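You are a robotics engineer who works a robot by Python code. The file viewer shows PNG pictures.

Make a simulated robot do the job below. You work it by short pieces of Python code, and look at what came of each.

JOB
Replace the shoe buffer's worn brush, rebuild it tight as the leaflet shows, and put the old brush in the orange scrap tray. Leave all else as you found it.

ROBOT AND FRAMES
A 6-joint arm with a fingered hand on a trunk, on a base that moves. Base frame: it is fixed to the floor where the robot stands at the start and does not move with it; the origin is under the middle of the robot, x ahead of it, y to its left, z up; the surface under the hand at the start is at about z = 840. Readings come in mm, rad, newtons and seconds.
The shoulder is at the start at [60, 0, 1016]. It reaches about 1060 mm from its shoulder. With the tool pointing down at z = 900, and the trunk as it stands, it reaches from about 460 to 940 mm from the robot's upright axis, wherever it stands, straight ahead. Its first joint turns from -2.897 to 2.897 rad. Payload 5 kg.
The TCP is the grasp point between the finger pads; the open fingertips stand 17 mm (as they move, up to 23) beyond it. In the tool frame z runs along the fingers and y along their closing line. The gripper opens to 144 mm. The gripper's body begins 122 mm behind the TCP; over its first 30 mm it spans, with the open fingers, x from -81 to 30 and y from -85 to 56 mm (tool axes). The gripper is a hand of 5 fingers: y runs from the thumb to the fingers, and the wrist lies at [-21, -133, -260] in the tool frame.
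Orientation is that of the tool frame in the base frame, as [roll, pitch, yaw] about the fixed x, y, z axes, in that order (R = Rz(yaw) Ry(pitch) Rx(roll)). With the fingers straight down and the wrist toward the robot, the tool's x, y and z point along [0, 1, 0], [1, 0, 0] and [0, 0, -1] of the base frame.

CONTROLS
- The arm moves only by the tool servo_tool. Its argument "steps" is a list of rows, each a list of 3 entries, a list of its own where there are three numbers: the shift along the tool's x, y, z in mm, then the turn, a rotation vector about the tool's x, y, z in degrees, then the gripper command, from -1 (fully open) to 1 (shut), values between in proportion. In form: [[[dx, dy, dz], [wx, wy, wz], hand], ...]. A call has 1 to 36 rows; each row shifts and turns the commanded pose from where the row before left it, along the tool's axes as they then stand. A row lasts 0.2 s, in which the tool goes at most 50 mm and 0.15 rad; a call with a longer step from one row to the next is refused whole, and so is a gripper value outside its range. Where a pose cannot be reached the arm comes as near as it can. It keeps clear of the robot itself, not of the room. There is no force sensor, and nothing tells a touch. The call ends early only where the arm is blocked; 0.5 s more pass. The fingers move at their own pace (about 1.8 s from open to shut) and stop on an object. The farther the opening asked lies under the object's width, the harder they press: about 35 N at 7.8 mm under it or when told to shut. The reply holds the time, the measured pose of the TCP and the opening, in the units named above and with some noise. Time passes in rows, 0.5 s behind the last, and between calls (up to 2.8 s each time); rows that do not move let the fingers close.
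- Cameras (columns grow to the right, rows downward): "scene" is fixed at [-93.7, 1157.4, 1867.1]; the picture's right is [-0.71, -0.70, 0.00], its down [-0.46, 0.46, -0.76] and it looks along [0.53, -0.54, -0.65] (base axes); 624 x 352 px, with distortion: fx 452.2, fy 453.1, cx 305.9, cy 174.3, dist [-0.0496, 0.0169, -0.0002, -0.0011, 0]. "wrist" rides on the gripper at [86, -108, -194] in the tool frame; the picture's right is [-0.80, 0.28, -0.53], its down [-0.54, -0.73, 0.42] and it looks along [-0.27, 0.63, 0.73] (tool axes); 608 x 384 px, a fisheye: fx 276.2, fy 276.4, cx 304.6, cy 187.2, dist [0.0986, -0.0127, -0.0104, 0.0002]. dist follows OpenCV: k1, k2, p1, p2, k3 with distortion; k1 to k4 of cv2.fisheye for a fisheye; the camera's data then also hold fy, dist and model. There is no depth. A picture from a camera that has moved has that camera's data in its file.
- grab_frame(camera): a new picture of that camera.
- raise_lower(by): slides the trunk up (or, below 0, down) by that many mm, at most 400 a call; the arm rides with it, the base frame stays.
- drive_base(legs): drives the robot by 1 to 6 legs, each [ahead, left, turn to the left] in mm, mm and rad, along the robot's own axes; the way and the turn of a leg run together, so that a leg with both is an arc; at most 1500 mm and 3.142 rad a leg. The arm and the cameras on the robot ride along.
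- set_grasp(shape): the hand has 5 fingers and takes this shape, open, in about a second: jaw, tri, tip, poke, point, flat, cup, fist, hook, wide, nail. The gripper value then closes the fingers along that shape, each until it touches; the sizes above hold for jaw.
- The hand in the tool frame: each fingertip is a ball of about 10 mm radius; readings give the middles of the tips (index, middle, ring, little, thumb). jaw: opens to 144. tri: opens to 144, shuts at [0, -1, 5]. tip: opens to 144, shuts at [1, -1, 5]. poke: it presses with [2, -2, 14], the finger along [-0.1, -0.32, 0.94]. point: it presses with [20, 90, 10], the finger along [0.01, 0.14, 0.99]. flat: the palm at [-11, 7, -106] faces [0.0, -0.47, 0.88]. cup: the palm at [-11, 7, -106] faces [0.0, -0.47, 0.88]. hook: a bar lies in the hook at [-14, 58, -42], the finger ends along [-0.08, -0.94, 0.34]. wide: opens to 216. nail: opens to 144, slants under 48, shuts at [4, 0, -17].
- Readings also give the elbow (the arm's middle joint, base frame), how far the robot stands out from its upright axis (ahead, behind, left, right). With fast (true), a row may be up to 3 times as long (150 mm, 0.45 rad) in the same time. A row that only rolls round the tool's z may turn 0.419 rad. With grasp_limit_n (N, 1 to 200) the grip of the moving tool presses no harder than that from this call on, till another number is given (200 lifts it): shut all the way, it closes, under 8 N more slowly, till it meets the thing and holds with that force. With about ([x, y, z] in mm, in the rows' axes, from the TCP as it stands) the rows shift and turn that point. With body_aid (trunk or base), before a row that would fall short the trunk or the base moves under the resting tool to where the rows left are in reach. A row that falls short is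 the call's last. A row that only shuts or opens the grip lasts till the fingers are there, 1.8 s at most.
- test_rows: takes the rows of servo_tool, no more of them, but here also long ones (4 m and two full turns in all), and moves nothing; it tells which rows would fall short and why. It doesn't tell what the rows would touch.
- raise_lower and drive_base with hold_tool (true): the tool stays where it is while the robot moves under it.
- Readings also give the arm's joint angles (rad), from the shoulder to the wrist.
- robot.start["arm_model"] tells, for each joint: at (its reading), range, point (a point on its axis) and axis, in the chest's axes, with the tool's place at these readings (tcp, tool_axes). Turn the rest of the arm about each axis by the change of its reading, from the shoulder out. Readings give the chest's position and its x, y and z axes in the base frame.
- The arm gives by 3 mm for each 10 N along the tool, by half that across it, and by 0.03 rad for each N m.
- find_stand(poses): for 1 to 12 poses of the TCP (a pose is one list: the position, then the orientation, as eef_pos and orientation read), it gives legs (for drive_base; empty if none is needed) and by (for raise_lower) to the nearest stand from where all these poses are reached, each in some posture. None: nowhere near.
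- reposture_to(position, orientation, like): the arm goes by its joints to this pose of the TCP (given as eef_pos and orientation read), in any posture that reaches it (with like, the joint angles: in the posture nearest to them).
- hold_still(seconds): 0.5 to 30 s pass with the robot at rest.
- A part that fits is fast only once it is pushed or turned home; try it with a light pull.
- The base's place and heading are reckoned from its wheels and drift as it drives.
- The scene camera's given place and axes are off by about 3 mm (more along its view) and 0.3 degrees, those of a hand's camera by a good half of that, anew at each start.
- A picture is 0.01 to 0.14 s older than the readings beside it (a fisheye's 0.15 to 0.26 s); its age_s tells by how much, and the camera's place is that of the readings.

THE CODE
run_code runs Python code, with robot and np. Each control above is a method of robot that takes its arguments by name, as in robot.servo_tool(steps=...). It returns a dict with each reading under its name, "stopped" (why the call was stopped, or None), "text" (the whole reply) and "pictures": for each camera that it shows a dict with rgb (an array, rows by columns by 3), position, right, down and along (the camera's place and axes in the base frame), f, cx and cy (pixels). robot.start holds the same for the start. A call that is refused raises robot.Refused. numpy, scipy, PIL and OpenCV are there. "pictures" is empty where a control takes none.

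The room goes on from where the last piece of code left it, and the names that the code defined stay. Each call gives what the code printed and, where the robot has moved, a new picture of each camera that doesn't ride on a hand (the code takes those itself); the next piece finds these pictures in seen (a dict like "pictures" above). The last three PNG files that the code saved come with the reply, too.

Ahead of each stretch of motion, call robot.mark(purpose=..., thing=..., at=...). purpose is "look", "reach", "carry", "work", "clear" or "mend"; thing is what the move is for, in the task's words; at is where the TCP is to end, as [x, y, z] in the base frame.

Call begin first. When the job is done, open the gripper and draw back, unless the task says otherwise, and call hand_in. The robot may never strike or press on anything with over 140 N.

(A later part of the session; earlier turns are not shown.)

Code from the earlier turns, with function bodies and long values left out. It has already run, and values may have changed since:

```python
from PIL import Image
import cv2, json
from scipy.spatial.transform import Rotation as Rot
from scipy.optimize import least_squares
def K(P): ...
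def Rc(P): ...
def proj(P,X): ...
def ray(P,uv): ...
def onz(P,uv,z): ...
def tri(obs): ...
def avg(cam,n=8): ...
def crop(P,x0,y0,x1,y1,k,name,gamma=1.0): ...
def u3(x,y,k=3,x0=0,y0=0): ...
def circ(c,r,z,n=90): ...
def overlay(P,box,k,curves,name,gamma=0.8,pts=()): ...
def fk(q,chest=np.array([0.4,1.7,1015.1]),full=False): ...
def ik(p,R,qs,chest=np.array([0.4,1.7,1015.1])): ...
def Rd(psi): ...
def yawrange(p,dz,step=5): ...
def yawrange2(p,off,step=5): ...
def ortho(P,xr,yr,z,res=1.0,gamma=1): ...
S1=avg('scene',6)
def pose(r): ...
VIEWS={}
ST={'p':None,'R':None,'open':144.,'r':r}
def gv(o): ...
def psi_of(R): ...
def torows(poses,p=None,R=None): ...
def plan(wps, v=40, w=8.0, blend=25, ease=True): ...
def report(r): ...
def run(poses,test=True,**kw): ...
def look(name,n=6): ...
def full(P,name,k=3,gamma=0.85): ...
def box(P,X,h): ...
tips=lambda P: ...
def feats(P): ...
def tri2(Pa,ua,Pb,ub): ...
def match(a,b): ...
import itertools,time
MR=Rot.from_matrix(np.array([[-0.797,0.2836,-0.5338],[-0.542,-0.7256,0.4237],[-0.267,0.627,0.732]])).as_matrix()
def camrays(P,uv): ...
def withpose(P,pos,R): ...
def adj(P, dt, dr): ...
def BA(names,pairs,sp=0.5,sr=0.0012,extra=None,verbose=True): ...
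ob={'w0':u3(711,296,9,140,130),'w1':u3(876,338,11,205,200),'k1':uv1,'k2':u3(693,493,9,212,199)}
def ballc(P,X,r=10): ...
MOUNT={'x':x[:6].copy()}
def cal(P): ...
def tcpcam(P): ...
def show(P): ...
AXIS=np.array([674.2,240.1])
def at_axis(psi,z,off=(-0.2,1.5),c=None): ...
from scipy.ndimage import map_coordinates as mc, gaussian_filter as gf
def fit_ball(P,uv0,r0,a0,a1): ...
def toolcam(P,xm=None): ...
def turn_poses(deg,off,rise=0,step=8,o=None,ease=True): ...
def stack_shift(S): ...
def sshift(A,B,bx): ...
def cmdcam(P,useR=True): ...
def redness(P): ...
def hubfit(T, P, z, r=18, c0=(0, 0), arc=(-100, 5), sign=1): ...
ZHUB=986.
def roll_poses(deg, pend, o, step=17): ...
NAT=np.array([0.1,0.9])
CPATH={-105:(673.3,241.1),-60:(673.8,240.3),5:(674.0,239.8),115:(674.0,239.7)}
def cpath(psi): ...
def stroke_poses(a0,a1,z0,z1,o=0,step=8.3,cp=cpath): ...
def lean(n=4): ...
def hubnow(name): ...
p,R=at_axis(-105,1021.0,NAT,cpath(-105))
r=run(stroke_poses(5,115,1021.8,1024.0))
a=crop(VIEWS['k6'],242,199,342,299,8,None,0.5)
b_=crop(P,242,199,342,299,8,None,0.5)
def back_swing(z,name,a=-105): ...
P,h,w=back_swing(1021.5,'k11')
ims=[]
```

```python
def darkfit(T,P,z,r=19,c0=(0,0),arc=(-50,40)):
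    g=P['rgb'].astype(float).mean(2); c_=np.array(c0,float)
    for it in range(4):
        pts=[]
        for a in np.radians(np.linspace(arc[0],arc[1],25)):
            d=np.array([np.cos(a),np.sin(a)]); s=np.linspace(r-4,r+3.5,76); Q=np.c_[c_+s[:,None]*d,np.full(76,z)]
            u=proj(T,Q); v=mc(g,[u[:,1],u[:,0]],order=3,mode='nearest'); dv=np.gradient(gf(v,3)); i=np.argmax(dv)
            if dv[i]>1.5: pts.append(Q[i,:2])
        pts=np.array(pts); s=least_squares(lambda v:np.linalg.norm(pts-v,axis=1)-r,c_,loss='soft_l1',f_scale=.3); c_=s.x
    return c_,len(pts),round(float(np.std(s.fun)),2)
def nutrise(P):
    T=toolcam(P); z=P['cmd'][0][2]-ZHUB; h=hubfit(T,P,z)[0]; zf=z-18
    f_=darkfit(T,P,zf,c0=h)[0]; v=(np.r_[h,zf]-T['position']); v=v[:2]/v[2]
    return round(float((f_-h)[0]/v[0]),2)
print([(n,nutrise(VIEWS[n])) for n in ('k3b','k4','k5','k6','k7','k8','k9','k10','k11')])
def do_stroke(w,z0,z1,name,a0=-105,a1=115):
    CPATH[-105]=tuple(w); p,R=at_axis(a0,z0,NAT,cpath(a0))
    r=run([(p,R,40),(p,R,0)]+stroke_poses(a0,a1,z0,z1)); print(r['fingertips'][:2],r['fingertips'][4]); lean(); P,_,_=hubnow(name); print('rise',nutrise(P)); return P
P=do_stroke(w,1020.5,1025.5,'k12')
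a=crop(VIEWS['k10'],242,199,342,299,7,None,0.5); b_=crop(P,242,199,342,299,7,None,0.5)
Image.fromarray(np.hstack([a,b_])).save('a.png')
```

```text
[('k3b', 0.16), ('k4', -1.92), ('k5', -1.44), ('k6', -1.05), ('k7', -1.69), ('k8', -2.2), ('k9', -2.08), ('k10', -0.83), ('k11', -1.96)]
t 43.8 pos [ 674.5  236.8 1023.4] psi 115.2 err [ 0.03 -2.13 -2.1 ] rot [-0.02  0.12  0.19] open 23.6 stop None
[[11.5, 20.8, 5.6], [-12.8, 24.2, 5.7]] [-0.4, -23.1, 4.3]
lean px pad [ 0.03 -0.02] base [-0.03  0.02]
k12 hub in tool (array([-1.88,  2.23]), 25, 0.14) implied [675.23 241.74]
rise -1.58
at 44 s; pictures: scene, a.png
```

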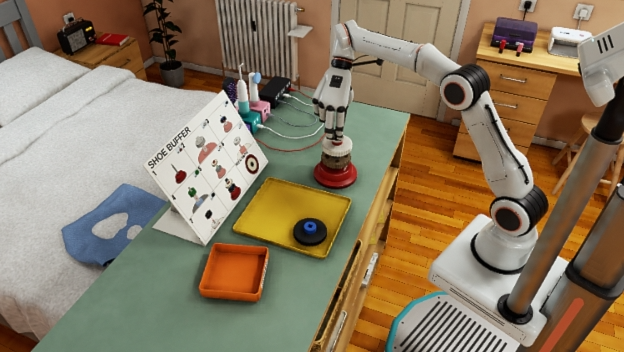

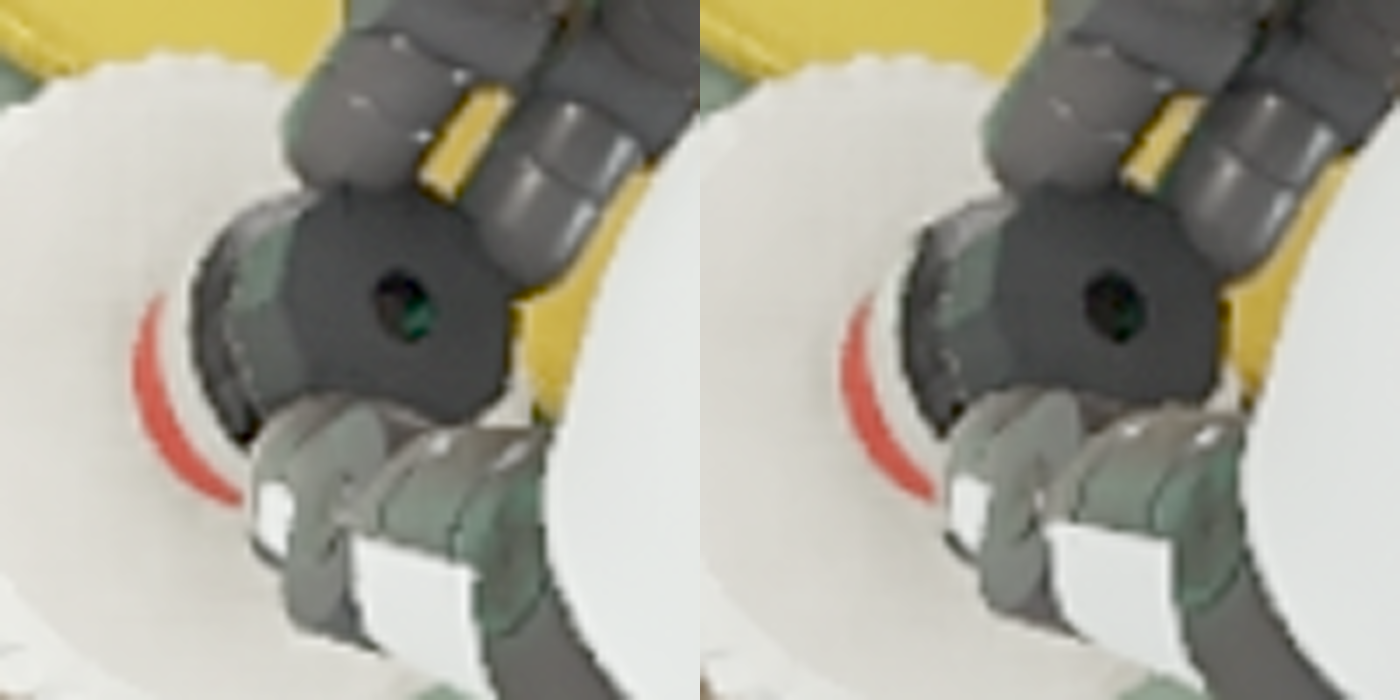

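```python
def nutrise(P):
    T=toolcam(P); z=P['cmd'][0][2]-ZHUB; h=hubfit(T,P,z)[0]; zf=z-18; g=P['rgb'].astype(float).mean(2); out=[]
    for a in np.radians(np.linspace(-55,-5,15)):
        d=np.array([np.cos(a),np.sin(a)]); s=np.linspace(-6,10,161); Q=np.c_[np.tile(h+19*d,(161,1)),zf-s]
        u=proj(T,Q); v=mc(g,[u[:,1],u[:,0]],order=3,mode='nearest'); out.append(s[np.argmin(np.gradient(gf(v,5)))])
    return round(float(np.median(out)),2)
print([(n,nutrise(VIEWS[n])) for n in ('k3b','k4','k5','k6','k7','k8','k9','k10','k11','k12')])
P,h,w=back_swing(1021.5,'k13'); print(nutrise(P))
P=do_stroke(w,1021.5,1025.8,'k14')
a=crop(VIEWS['k13'],242,199,342,299,7,None,0.5); b_=crop(P,242,199,342,299,7,None,0.5)
Image.fromarray(np.hstack([a,b_])).save('a.png')
```

```text
[('k3b', 0.0), ('k4', 0.3), ('k5', 0.3), ('k6', 0.9), ('k7', 0.5), ('k8', -0.1), ('k9', 0.3), ('k10', 1.1), ('k11', 0.1), ('k12', 0.8)]
t 48.6 pos [ 676.7  240.8 1022.7] psi -104.8 err [ 1.81 -1.34  1.2 ] rot [-0.02  0.06  0.22] open 46.6 stop None
k13 hub in tool (array([-0.6 ,  1.04]), 25, 0.2) implied [674.04 241.29]
0.3
t 55.6 pos [ 673.8  235.3 1026.5] psi 115.1 err [-0.67 -3.63  0.7 ] rot [0.12 0.37 0.13] open 29.5 stop None
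[[12.0, 21.2, 4.0], [-12.7, 24.0, 3.7]] [1.0, -22.0, 3.0]
lean px pad [ 0.02 -0.02] base [-0.03  0.02]
k14 hub in tool (array([-0.95,  2.29]), 25, 0.13) implied [674.36 241.4 ]
rise 0.6
at 56 s; pictures: scene, a.png
```

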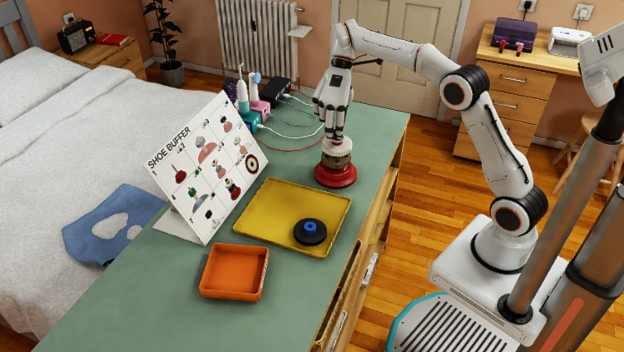

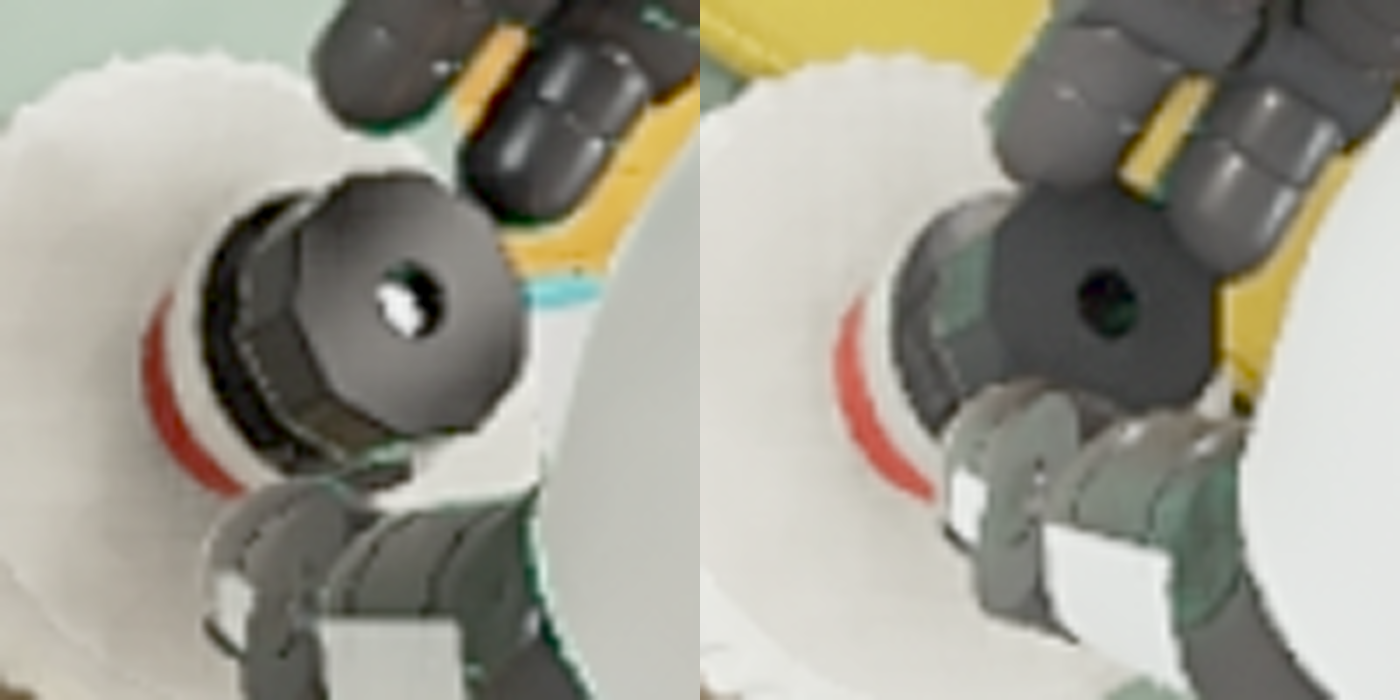

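```python
def aligned(n,k=7,g=0.5,w=62,h=62):
    Q=VIEWS[n]; T=toolcam(Q); z=Q['cmd'][0][2]-ZHUB; h_=hubfit(T,Q,z)[0]; u=proj(T,np.r_[h_,z])[0]
    M=np.float32([[k,0,-k*(u[0]-20)],[0,k,-k*(u[1]-38)]]); im=cv2.warpAffine((255*(Q['rgb']/255.)**g).astype(np.uint8),M,(w*k,h*k),flags=cv2.INTER_CUBIC)
    cv2.drawMarker(im,(int(k*39.5),int(k*27.5)),(255,0,0),cv2.MARKER_CROSS,130,1); return im
Image.fromarray(np.vstack([np.hstack([aligned(n) for n in ('k3b','k8','k11','k13')]),np.hstack([aligned(n,g=0.4) for n in ('k6','k10','k12','k14')])])).save('a.png')
S=avg('scene',12)
Image.fromarray(np.hstack([crop(S1,310,120,365,192,11,None,0.7),crop(S,310,120,365,192,11,None,0.7)])).save('b.png')
```

```text
at 56 s; pictures: a.png, b.png
```

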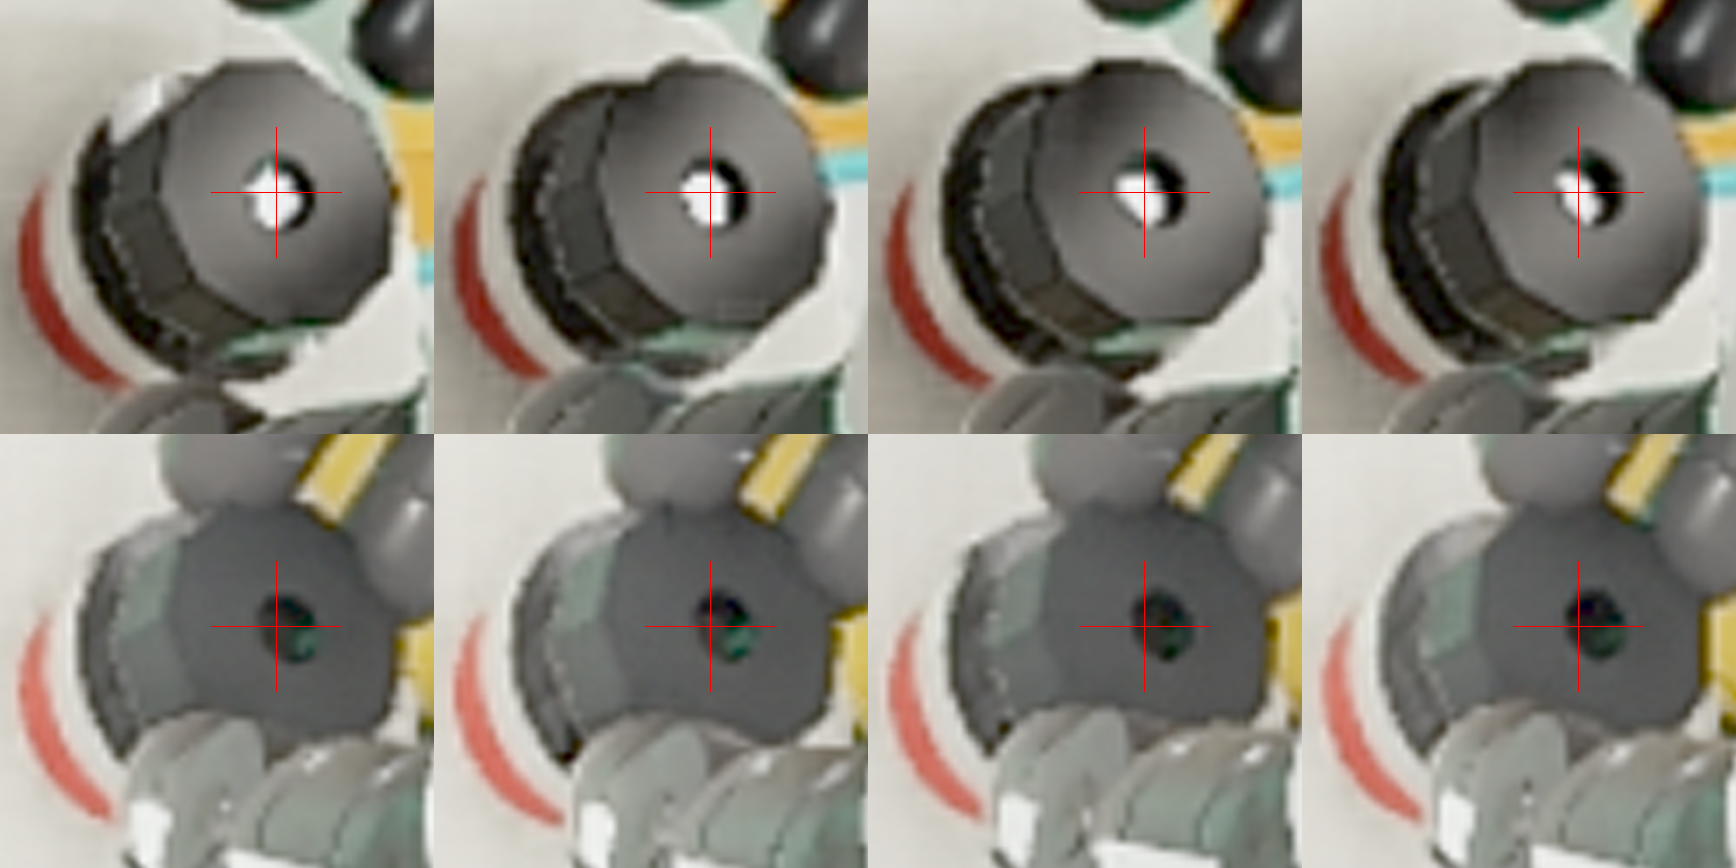

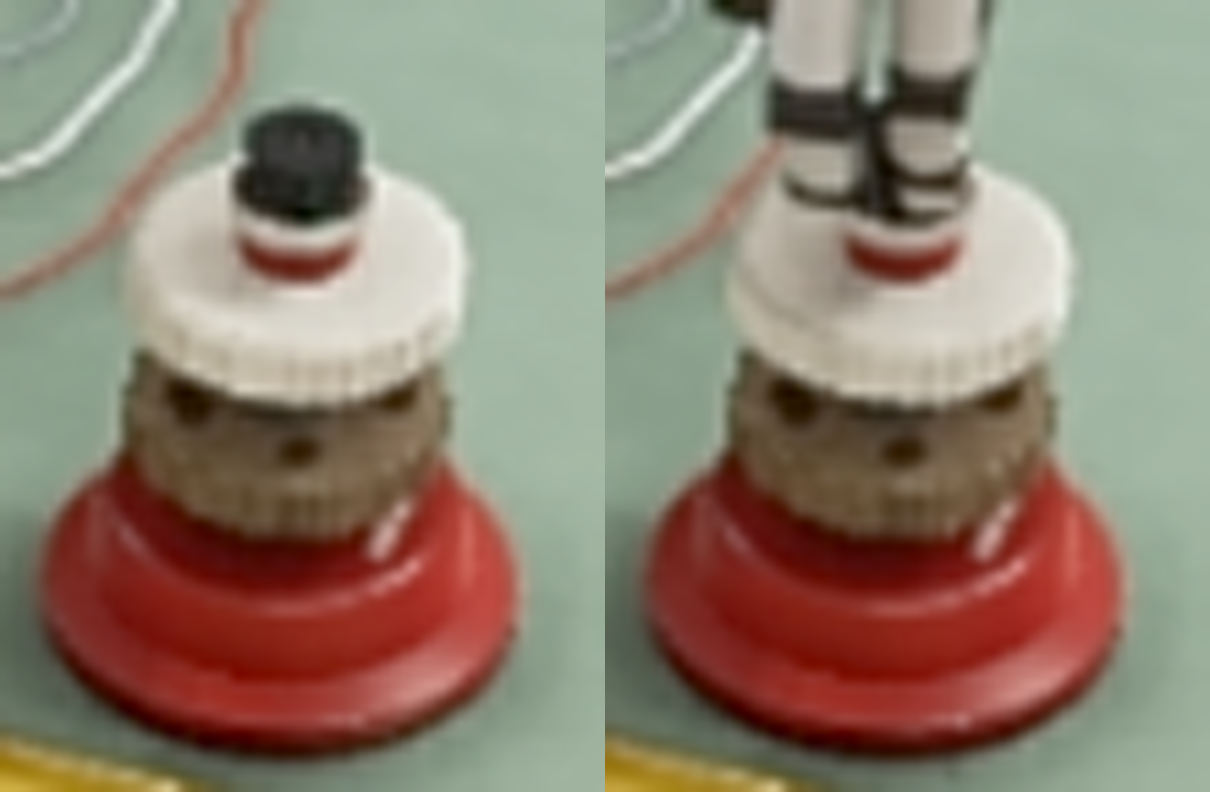

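```python
qn=np.array(ST['r']['joint angles']); print(qn)
for dz in (0,80,120,160):
    ch=np.array([41.5,151.5,1016.+dz]); q=qn.copy(); rows=[]
    for psi in range(125,-245,-5):
        p,R=at_axis(psi,1024,NAT,AXIS); q2,e=ik(p,R,q,ch); rows.append((psi,q2,e,np.abs(q2-q).max())); q=q2
    ok=[a for a,_,e,_ in rows if e<0.3]; print(dz,max(ok),min(ok),len(ok))
    if dz in (120,160):
        for a,q_,e,dq in rows[1::5]: print('  ',a,q_,round(e,1),round(dq,2))
```

```text
[ 0.04  0.62  0.    1.04 -0.22  2.24 -2.81]
0 120 -225 52
80 125 -220 61
120 125 -215 69
   120 [ 0.02  0.7   0.    1.2  -0.1   1.96 -2.84] 0.0 0.09
   95 [ 0.07  0.55  0.    1.45  0.19  1.58 -2.42] 0.0 0.08
   70 [ 0.08  0.39  0.    1.68  0.42  1.19 -2.02] 0.0 0.08
   45 [ 0.04  0.25  0.    1.88  0.56  0.8  -1.56] 0.0 0.1
   20 [-0.05  0.15  0.    2.01  0.36  0.46 -0.8 ] 0.0 0.2
   -5 [-0.18  0.13  0.    2.04 -0.56  0.44  0.52] 0.0 0.24
   -30 [-0.3   0.18  0.    1.97 -0.99  0.79  1.17] 0.0 0.08
   -55 [-0.37  0.3   0.    1.81 -1.09  1.18  1.42] 0.0 0.08
   -80 [-0.39  0.45  0.    1.6  -1.12  1.57  1.57] 0.0 0.08
   -105 [-0.37  0.61  0.    1.35 -1.14  1.94  1.66] 0.0 0.07
   -130 [-0.31  0.76  0.    1.11 -1.18  2.31  1.74] 0.0 0.07
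   -155 [-0.24  0.87  0.    0.91 -1.23  2.64  1.83] 0.0 0.06
   -180 [-0.16  0.92  0.    0.83 -1.09  2.75  2.12] 0.0 0.09
   -205 [-0.07  0.88  0.    0.91 -0.65  2.48  2.7 ] 0.0 0.12
   -230 [ 0.02  0.92  0.    0.84 -0.47  2.47  3.  ] 40.1 0.09
160 125 -215 69
   120 [ 0.02  0.74  0.    1.24 -0.06  1.87 -2.84] 0.0 0.09
   95 [ 0.07  0.59  0.    1.48  0.24  1.5  -2.44] 0.0 0.08
   70 [ 0.08  0.44  0.    1.72  0.48  1.12 -2.07] 0.0 0.08
   45 [ 0.04  0.31  0.    1.92  0.66  0.73 -1.65] 0.0 0.09
   20 [-0.05  0.21  0.    2.05  0.52  0.36 -0.92] 0.0 0.21
   -5 [-0.18  0.19  0.    2.08 -0.67  0.34  0.69] 0.0 0.27
   -30 [-0.3   0.24  0.    2.01 -1.06  0.71  1.31] 0.0 0.08
   -55 [-0.37  0.35  0.    1.85 -1.11  1.11  1.52] 0.0 0.08
   -80 [-0.39  0.5   0.    1.63 -1.1   1.49  1.65] 0.0 0.07
   -105 [-0.37  0.65  0.    1.39 -1.09  1.85  1.75] 0.0 0.07
   -130 [-0.31  0.79  0.    1.15 -1.1   2.19  1.84] 0.0 0.06
   -155 [-0.24  0.9   0.    0.96 -1.08  2.46  1.98] 0.0 0.05
   -180 [-0.16  0.94  0.    0.89 -0.92  2.54  2.29] 0.0 0.08
   -205 [-0.07  0.9   0.    0.96 -0.56  2.34  2.78] 0.0 0.1
   -230 [ 0.02  0.97  0.    0.86 -0.41  2.39  3.  ] 47.8 0.08
at 56 s; pictures: none, as the robot has not moved
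```

```python
r=run([(ST['p'],ST['R'],58)])
r=robot.raise_lower(by=130,hold_tool=True); report(r); print(r['joint angles'],r['chest position'])
CPATH={-205:(674.0,241.0),-105:(674.3,241.0),-60:(674.0,240.4),5:(674.0,239.9),115:(674.0,239.7)}
def back_swing(z,name,a=-205,o=48):
    p,R=at_axis(a,z,NAT,cpath(a)); cur=psi_of(ST['R'])
    pre=[(ST['p'],ST['R'],o)] if ST['open']<40 else []
    r=run(pre+roll_poses(a-cur,p,o,step=15)+[(p,R,o)])
    return hubnow(name)
P,h,w=back_swing(1023.0,'k15',o=54); show(P); print(ST['r']['joint angles'])
crop(P,242,199,342,299,7,'a.png',0.5);
```

```text
t 57.3 pos [ 674.2  238.3 1029.1] psi 115.1 err [-0.27 -0.63  3.3 ] rot [0.02 0.45 0.07] open 57.9 stop None
t 59.9 pos [ 674.7  237.4 1029.1] psi 115.2 err [ 0.23 -1.53  3.3 ] rot [ 0.06 -0.04  0.19] open 57.9 stop None
[0.038, 0.667, 0.0, 1.264, -0.035, 1.878, -2.759] [43.3, 152.0, 1144.1]
t 65.7 pos [ 673.6  240.  1027.6] psi 155.2 err [-1.26 -0.71  4.6 ] rot [-0.09  0.21  0.24] open 54.0 stop None
k15 hub in tool (array([ 1.6 , -1.74]), 25, 0.14) implied [675.76 238.53]
cam-TCP [ 674.33  239.12 1027.37] -cmd [-0.53 -1.59  4.37] rot [-0.07  0.11  0.18]
[-0.077, 0.867, 0.0, 0.932, -0.641, 2.463, 2.712]
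at 66 s; pictures: scene, a.png
```

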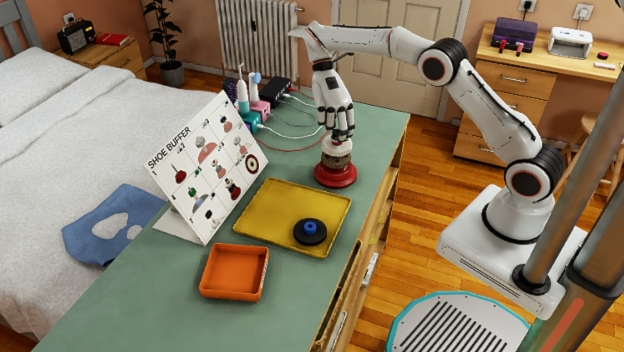

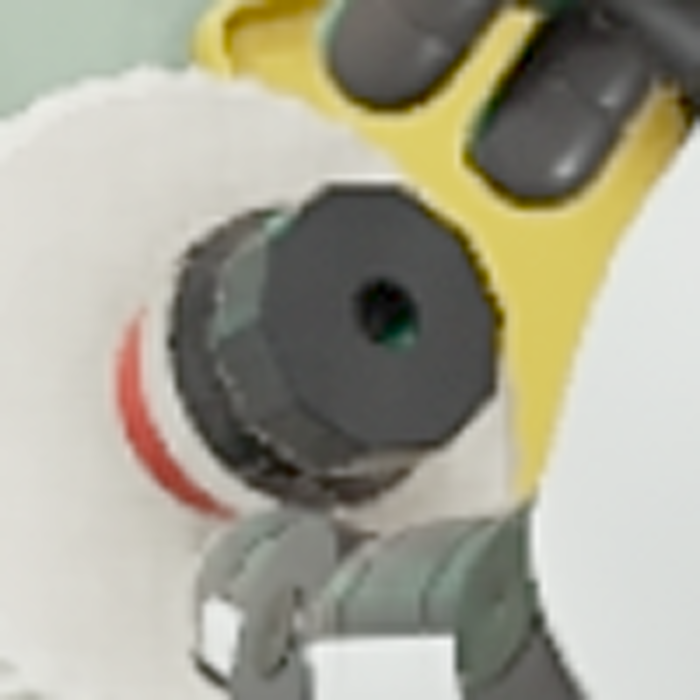

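```python
AXIS=np.array([674.3,239.8])
def zmeas(P): return (P['r']['eef_pos'][2]+tcpcam(P)[0][2])/2
def hubnow(name):
    P=look(name,4); z=zmeas(P); h=hubfit(toolcam(P),P,z-ZHUB); P['hub']=h[0]
    est=np.r_[AXIS-(P['cmd'][1]@np.r_[h[0],0])[:2],z]; print(name,'hub in tool',h,'est-cmd',est-P['cmd'][0]); return P,h[0],est
def holefit(P):
    # centre of the nut's top hole against the hub -> height of the nut's top
    T=toolcam(P); z=zmeas(P); h=hubfit(T,P,z-ZHUB)[0]; g=gf(P['rgb'].astype(float).mean(2),0.5); best=[]
    t=np.linspace(0,2*np.pi,40,endpoint=False); zs=np.arange(1020,1046,0.1)
    for zt_ in zs:
        f=lambda r_:mc(g,proj(T,np.c_[h[0]+r_*np.cos(t),h[1]+r_*np.sin(t),np.full(40,z-zt_)])[:,::-1].T,order=1)
        best.append(np.mean(np.clip(f(5.0)-f(3.2),-12,12)))
    return round(float(zs[np.argmax(best)]),1),round(float(np.max(best)),1)
print([(n,holefit(VIEWS[n])) for n in ('k6','k7','k10','k12','k14','k15')])
def cpath(psi): return AXIS
def do_stroke(est,z0,z1,name,a0=-205,a1=115,pre_open=40):
    ST['p']=est.copy(); p,R=at_axis(a0,z0,NAT,AXIS)
    r=run([(p,R,pre_open),(p,R,0)]+stroke_poses(a0,a1,z0,z1,cp=cpath)); print(r['fingertips'][:2],r['fingertips'][4]); lean(); P,_,_=hubnow(name); print('nut top',holefit(P)); return P
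P=VIEWS['k15']; z=zmeas(P); h=hubfit(toolcam(P),P,z-ZHUB)[0]; est=np.r_[AXIS-(ST['R']@np.r_[h,0])[:2],z]; print(h,est,ST['p'])
P=do_stroke(est,1023.0,1026.0,'k16')
crop(P,242,199,342,299,7,'a.png',0.5);
```

```text
[('k6', (1024.3, 8.8)), ('k7', (1024.0, 10.1)), ('k10', (1025.0, 8.1)), ('k12', (1026.3, 10.0)), ('k14', (1026.6, 10.1)), ('k15', (1026.4, 11.6))]
[0.22 0.03] [ 674.42  239.99 1027.49] [ 674.86  240.71 1023.  ]
t 74.3 pos [ 674.4  236.8 1023.5] psi 70.1 err [ 0.32 -2.12 -2.08] rot [-0.24 -0.4   0.21] open 25.1 stop None
t 75.7 pos [ 675.5  236.9 1024.6] psi 115.2 err [ 0.73 -2.13 -1.4 ] rot [ 0.06 -0.04  0.19] open 25.1 stop None
[[11.9, 21.9, 4.7], [-13.1, 23.2, 5.2]] [1.0, -22.5, 4.0]
lean px pad [ 0.   -0.04] base [-0.03  0.  ]
k16 hub in tool (array([0.07, 1.86]), 25, 0.1) est-cmd [ 0.38 -0.88 -1.59]
nut top (1028.2, 9.1)
at 76 s; pictures: scene, a.png
```

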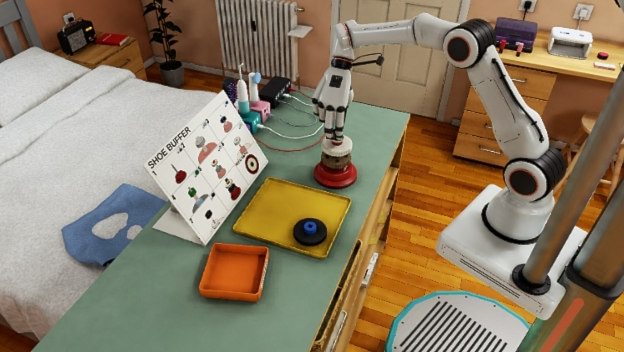

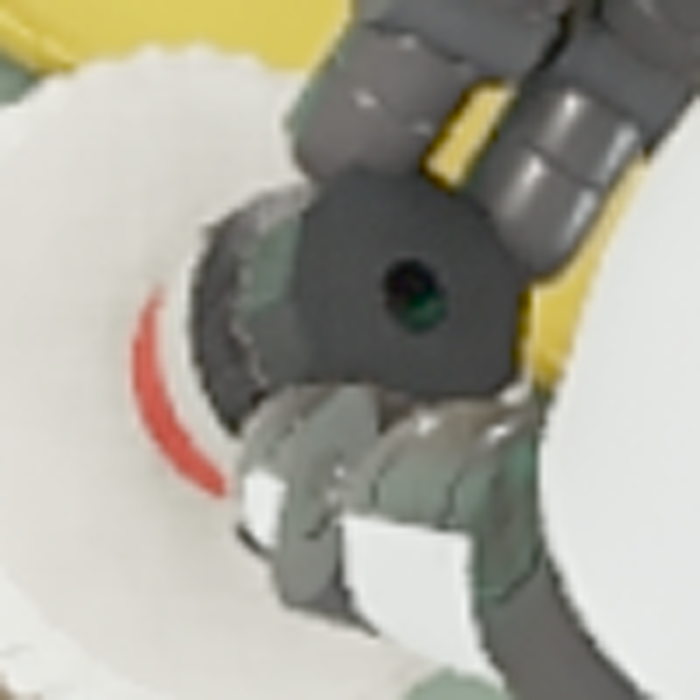

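```python
def grip_and_turn(est,z0,deg,dz0,dz1,a0,limit=None,pre_open=40,step=10.3):
    ST['p']=est.copy(); p,R=at_axis(a0,z0,NAT,AXIS)
    n=int(np.ceil((abs(deg)-10)/step)); w=np.r_[5,np.full(n,(abs(deg)-10)/n),5]*np.sign(deg)
    ab=np.r_[NAT,0]; d=ST['R'].T@((p+R@ab)-(ST['p']+ST['R']@ab)); w0=Rot.from_matrix(ST['R'].T@R).as_rotvec(degrees=True)
    rows=[[list(map(float,d)),list(map(float,w0)),gv(pre_open)],[[0,0,0],[0,0,0],1.0]]
    for i,a in enumerate(w): rows.append([[0,0,-dz0 if i==0 else (-dz1 if i==len(w)-1 else 0)],[0,0,float(-a)],1.0])
    t=robot.test_rows(steps=rows)
    if 'every row is in reach' not in t['text']: print(t['text']); raise RuntimeError
    kw={} if limit is None else {'grasp_limit_n':limit}
    r=robot.servo_tool(steps=rows,about=list(map(float,ab)),**kw)
    ST['p'],ST['R']=at_axis(a0+deg,z0+dz0+dz1,NAT,AXIS); ST['open']=0; ST['r']=r; report(r); return r
TOT=1195; top=1028.0; N=17
for k in range(3):
    P,h,est=back_swing(top-2.5,'k%d'%N,o=48); N+=1; t0_=holefit(P); print(' free top',t0_)
    r=grip_and_turn(est,top-2.7,320,1.5,2.0,-205); TOT+=320
    if r['stopped']: break
    lean(); P,_,_=hubnow('k%d'%N); N+=1; t1=holefit(P); print(' total',TOT,'nut top',t1,r['fingertips'][0],r['fingertips'][1],r['fingertips'][4])
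    top+=1.3
    if t1[0]>top+1.3 or t1[1]<5: break
crop(P,242,199,342,299,7,'a.png',0.5);
```

```text
t 82.5 pos [ 676.   240.4 1026.6] psi 155.0 err [0.84 0.89 1.1 ] rot [-0.35  0.33  0.01] open 47.9 stop None
k17 hub in tool (array([-0.72,  0.88]), 25, 0.18) est-cmd [-0.37 -0.74  0.24]
 free top (1027.5, 11.1)
t 90.8 pos [ 677.2  237.2 1028.9] psi 115.4 err [ 2.43 -1.83  0.1 ] rot [ 0.06 -0.48  0.42] open 29.5 stop None
lean px pad [ 0.   -0.04] base [-0.02  0.  ]
k18 hub in tool (array([2.04, 1.69]), 25, 0.13) est-cmd [2.1  0.1  0.48]
 total 1515 nut top (1032.2, 10.8) [12.4, 25.6, 4.4] [-12.9, 22.1, 4.3] [2.1, -21.9, 3.4]
at 91 s; pictures: scene, a.png
```

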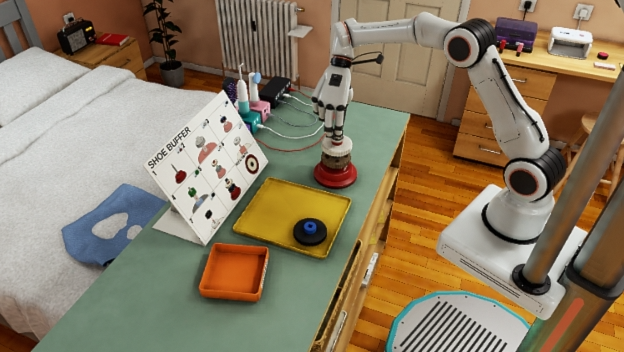

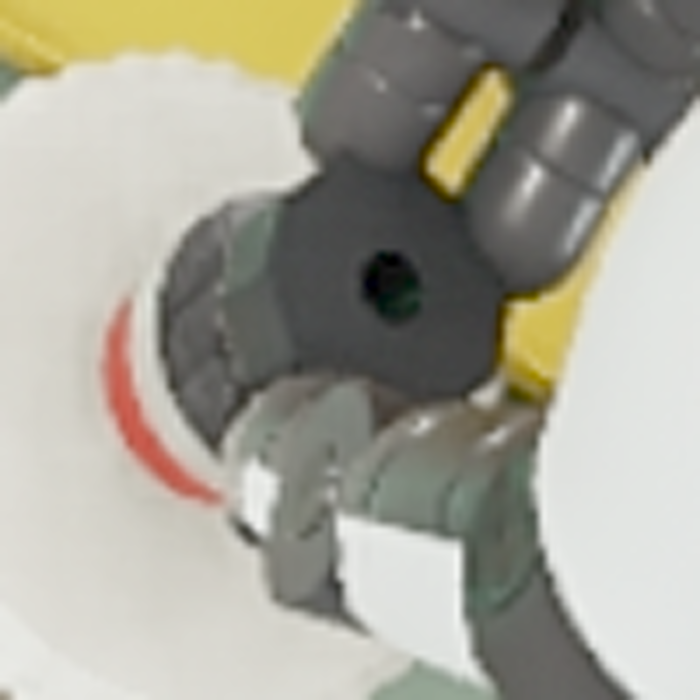

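```python
robot.mark(purpose='carry',thing='black knob, off the stud',at=[674,240,1060])
p=ST['p']+np.array([-1.8,-0.2,0]); R=ST['R']
r=run([(p+[0,0,2],R,0),(p+[0,0,5],R,0)]); lean(); P,_,_=hubnow('k19'); print(holefit(P),r['fingertips'])
crop(P,232,199,342,299,8,'a.png',0.5);
```

```text
t 91.7 pos [ 676.3  238.8 1032.1] psi 115.3 err [ 3.33 -0.03 -1.7 ] rot [-0.22 -0.42  0.3 ] open 29.5 stop None
lean px pad [ 0.05 -0.01] base [-0.02  0.  ]
k19 hub in tool (array([1.02, 1.26]), 25, 0.13) est-cmd [ 2.78  0.26 -1.82]
(1034.2, 8.7) [[12.4, 25.6, 4.4], [-12.9, 22.1, 4.3], [-36.0, -6.1, -93.7], [-52.1, -8.6, -100.8], [1.0, -22.1, 2.9]]
at 92 s; pictures: scene, a.png
```

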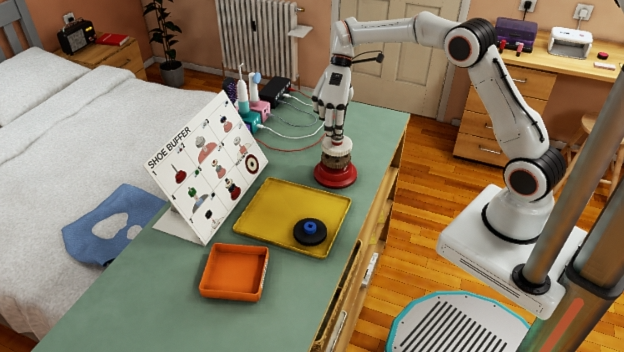

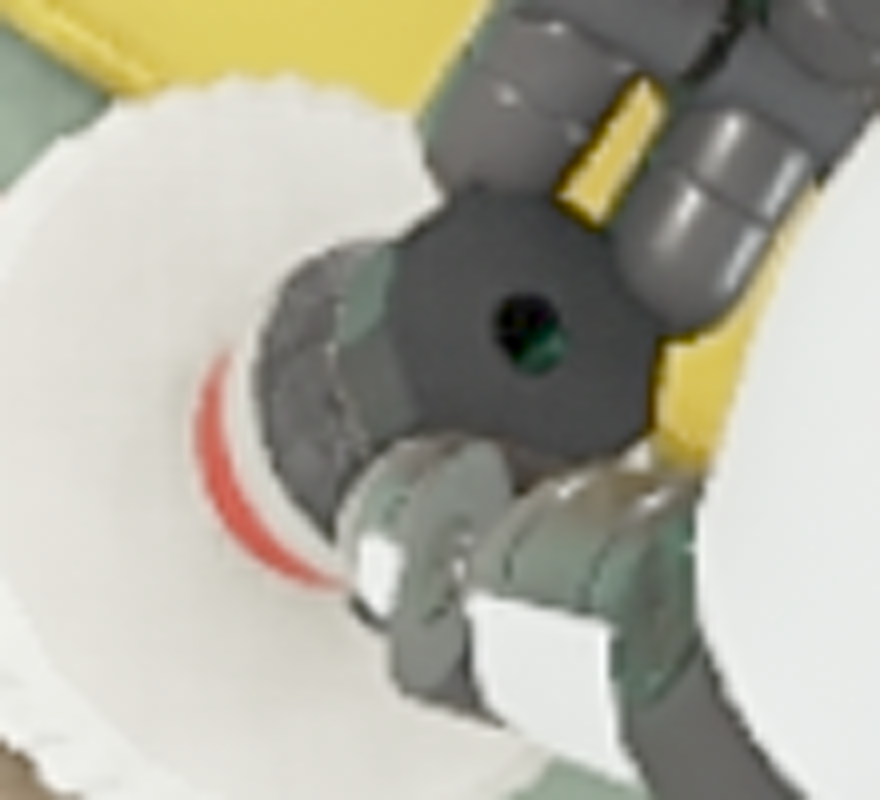

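```python
p=ST['p'].copy(); R=ST['R']
r=run([(p+[0,0,2],R,0),(p+[0,0,5],R,0),(p+[0,0,8],R,0)]); lean(); P,_,_=hubnow('k20'); print(holefit(P),r['fingertips'])
crop(P,232,199,342,299,8,'a.png',0.5);
```

```text
t 92.6 pos [ 674.1  239.4 1042.3] psi 115.2 err [1.13 0.57 0.5 ] rot [-0.03 -0.14  0.19] open 29.6 stop None
lean px pad [-0.   -0.07] base [-0.03  0.  ]
k20 hub in tool (array([-1.68,  0.08]), 25, 0.15) est-cmd [-0.16  0.19  0.05]
(1021.4, 5.1) [[13.0, 24.9, 4.8], [-12.0, 23.0, 3.4], [-36.0, -6.1, -93.7], [-53.2, -7.1, -99.9], [0.4, -22.4, 3.2]]
at 93 s; pictures: scene, a.png
```

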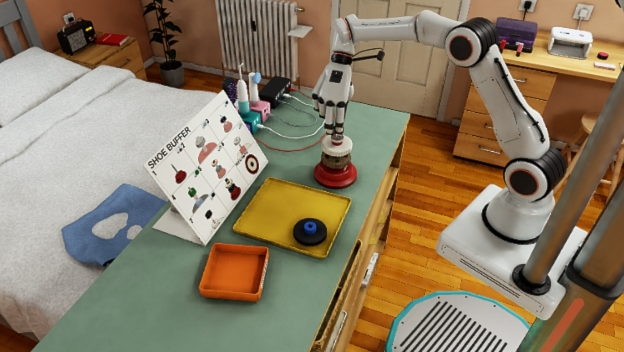

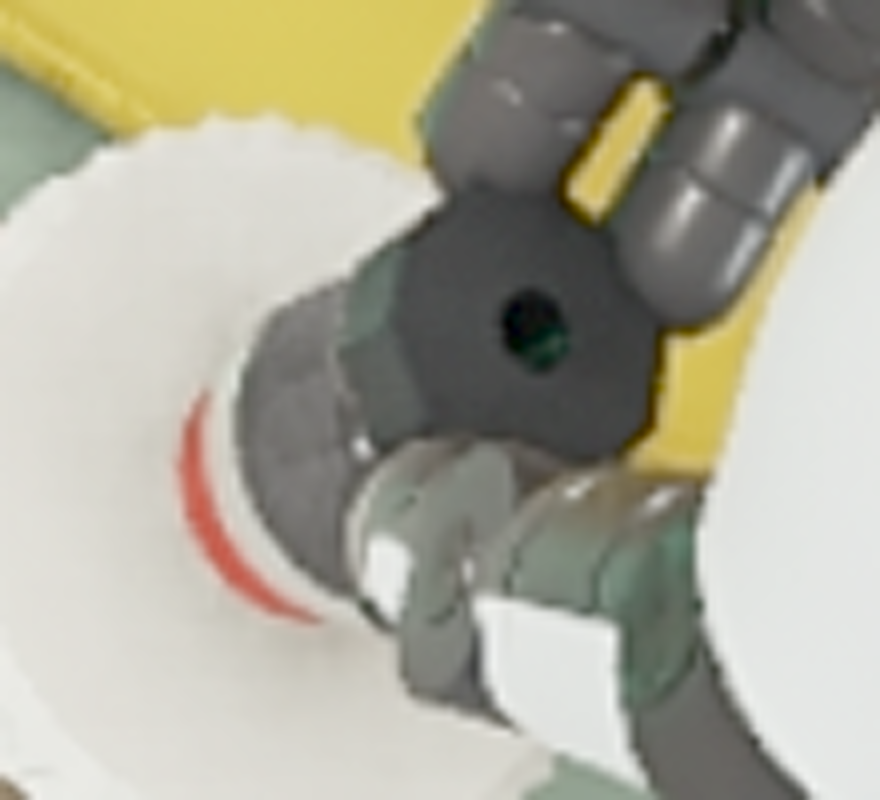

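```python
look('k20',8)
rel=[(pose(P['r'])[1].T@(P['position']-pose(P['r'])[0])) for n,P in VIEWS.items() if n not in('k3',)]; print(len(rel),np.mean(rel,0),np.std(rel,0))
Rm=Rot.from_matrix([Rc(P)@pose(P['r'])[1] for n,P in VIEWS.items() if n!='k3']); print((Rm.mean()*Rot.from_matrix(MR).inv()).as_rotvec()*1e3,np.std((Rm*Rm.mean().inv()).as_rotvec(),0)*1e3)
names=['w0','w1','k1','k2','k3b','k5','k9','k7','k15','k20','k17']
t0=time.time(); pairs=[(a,b) for a,b in itertools.combinations(names,2) if np.linalg.norm(VIEWS[a]['position']-VIEWS[b]['position'])>25]
x2,CV=BA(names,pairs,sp=0.7,sr=0.0012,verbose=False); print(time.time()-t0)
print(x2[:9]); print(x2[9:].reshape(-1,6)); print([(a,b,len(match(a,b)[0])) for a,b in pairs if len(match(a,b)[0])>5])
for n in ('k2','k3b','k5','k9','k7','k15','k20','k17'):
    P=CV[n]; ps=psi_of(P['cmd'][1]); print(n,hubfit(P,P,ZHUB,c0=AXIS,arc=(ps+85,ps+190)))
```

```text
22 [  86.09 -108.45 -194.99] [0.89 0.85 0.98]
[ 0.78 -0.67  0.77] [1.12 1.15 1.  ]
47.32628083229065
[-0.18  1.57 -0.92 -3.82  1.22  0.88 -0.98  1.5  -0.39]
[[ 0.11 -0.12 -0.24  0.33  1.01 -0.2 ]
 [ 0.83  0.51 -0.02 -1.34  0.45  0.56]
 [-0.84  0.59  0.58  0.06  1.51 -1.25]
 [-0.66 -0.4  -0.22  0.56 -2.26 -2.74]
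 [ 0.82  0.44 -0.27 -1.6   0.12  0.84]
 [ 0.27  0.15 -0.57 -0.5   0.28  0.36]
 [ 0.36 -0.97 -0.25  0.15  0.15  2.61]
 [ 1.01  0.06 -0.74 -0.53  3.02 -1.3 ]
 [-1.26  1.41  0.48 -0.55  2.05  1.7 ]
 [-0.04 -0.45  0.48  0.55 -1.03 -1.33]
 [-0.62 -1.02  0.65  2.42 -5.16  0.85]]
[('w0', 'w1', 593), ('w0', 'k1', 132), ('w0', 'k2', 33), ('w0', 'k3b', 30), ('w0', 'k5', 31), ('w0', 'k9', 389), ('w0', 'k7', 18), ('w0', 'k15', 10), ('w0', 'k20', 11), ('w0', 'k17', 12), ('w1', 'k1', 168), ('w1', 'k2', 8), ('w1', 'k3b', 15), ('w1', 'k5', 42), ('w1', 'k9', 360), ('w1', 'k7', 10), ('w1', 'k15', 12), ('w1', 'k20', 9), ('w1', 'k17', 14), ('k1', 'k2', 79), ('k1', 'k3b', 78), ('k1', 'k5', 228), ('k1', 'k9', 215), ('k1', 'k15', 14), ('k1', 'k20', 7), ('k1', 'k17', 11), ('k2', 'k3b', 421), ('k2', 'k5', 82), ('k2', 'k9', 8), ('k3b', 'k5', 66), ('k3b', 'k9', 8), ('k5', 'k9', 60), ('k5', 'k15', 30), ('k5', 'k20', 6), ('k5', 'k17', 28), ('k9', 'k7', 9), ('k9', 'k15', 17), ('k9', 'k20', 7), ('k9', 'k17', 16), ('k7', 'k15', 67), ('k7', 'k17', 73), ('k15', 'k20', 99), ('k20', 'k17', 79)]
k2 (array([675.75, 240.2 ]), 25, 0.15)
k3b (array([675.66, 240.38]), 25, 0.12)
k5 (array([674.98, 240.43]), 22, 0.16)
k9 (array([674.03, 239.81]), 25, 0.2)
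k7 (array([675.52, 237.5 ]), 25, 0.11)
k15 (array([675.44, 237.37]), 25, 0.14)
k20 (array([675.53, 237.4 ]), 25, 0.15)
k17 (array([674.99, 237.15]), 25, 0.18)
at 93 s; pictures: none, as the robot has not moved
```

```python
MP=np.mean(rel,0); MR=Rm.mean().as_matrix(); MOUNT['x']=x2[:6].copy()
for n in ('k1','k2','k3b'):
    P=VIEWS[n]; T=toolcam(P)
    for j in (0,1):
        u=proj(T,P['r']['fingertips'][j])[0]; c_,r_,sd=fit_ball(P,u,9,45,215); print(n,j,c_-u,end='; ')
print(); print('nut top',tri([(CV[n],ob[n]) for n in ('w0','w1','k1','k2','k3b')]))
print('brush hole',tri([(CV['w0'],u3(158,517)),(CV['w1'],u3(434,441,12,65,200)),(cal(VIEWS['k6']),u3(895,381))]))
print('table corner',tri([(CV['w1'],u3(1199,962)),(CV['k2'],u3(835,220))]))
im=np.hstack([ortho(CV[n],(420,860),(260,700),846,0.75,0.8) for n in ('w1','k9','k20')])
for o_ in (0,587,1174):
    for v in range(300,700,100): cv2.line(im,(o_+int((700-v)/.75),0),(o_+int((700-v)/.75),586),(0,255,255),1)
for v in range(500,860,100): cv2.line(im,(0,int((860-v)/.75)),(1760,int((860-v)/.75)),(0,255,255),1)
Image.fromarray(im).save('a.png')
```

```text
k1 0 [0.68 0.04]; k1 1 [-0.14  1.05]; k2 0 [ 0.45 -0.49]; k2 1 [-0.01 -0.19]; k3b 0 [-0.28 -1.76]; k3b 1 [ 0.25 -0.88]; 
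nut top (array([ 674.61,  239.17, 1021.85]), [0.5, 0.3, 0.3, 0.5, 0.3])
brush hole (array([544.06, 494.16, 885.6 ]), [1.9, 2.8, 4.4])
table corner (array([ 708.71, -263.33,  843.11]), [0.4, 0.4])
at 93 s; pictures: a.png
```

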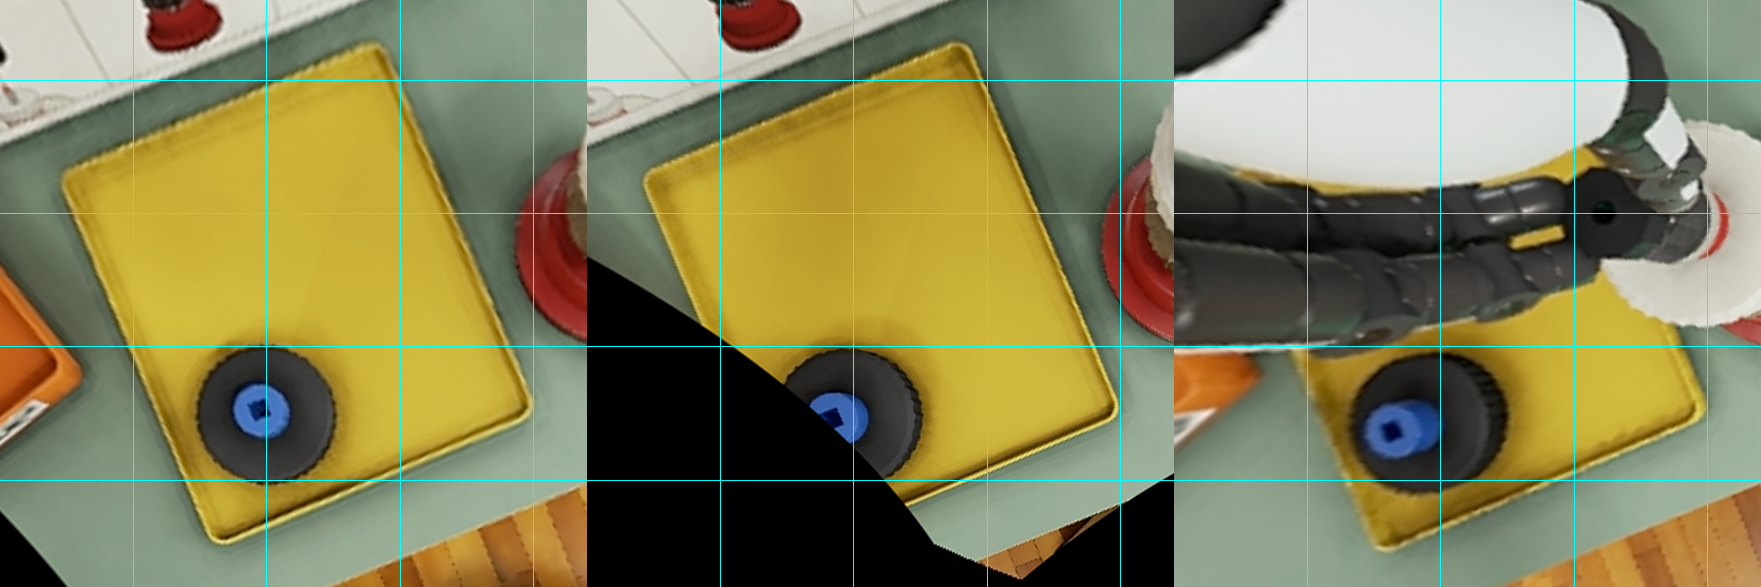

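```python
AXIS=np.array([674.7,239.2]); ZHUB=984.5; NAT=np.array([0.7,1.1])
NUTP=np.array([565,390,863.]); PSI=85
robot.mark(purpose='carry',thing='black knob to the yellow tray',at=list(NUTP))
p=ST['p'].copy()
r=run(plan([(p+[0,0,22],ST['R'],0),([590,360,1040],Rd(95),0),([565,390,950],Rd(PSI),0),(NUTP+[0,0,14],Rd(PSI),0)],v=38,blend=25))
P=look('n1'); show(P); print(r['joint angles'],r['fingertips']); full(P,'a.png',2)
S=avg('scene',8); crop(S,285,120,375,240,8,'b.png',0.7);
```

```text
t 95.2 pos [563.8 393.7 878.1] psi 85.1 err [-1.2  3.7  1.1] rot [-0.13  0.24  0.1 ] open 29.6 stop None
cam-TCP [563.82 393.14 878.73] -cmd [-1.18  3.14  1.73] rot [-0.07  0.22  0.14]
[-0.225, 0.487, 0.0, 1.99, 0.796, 0.857, -2.297] [[11.9, 24.6, 4.6], [-13.6, 22.0, 3.2], [-36.1, -6.7, -93.5], [-53.4, -6.7, -101.0], [1.2, -21.7, 2.6]]
at 95 s; pictures: scene, a.png, b.png
```

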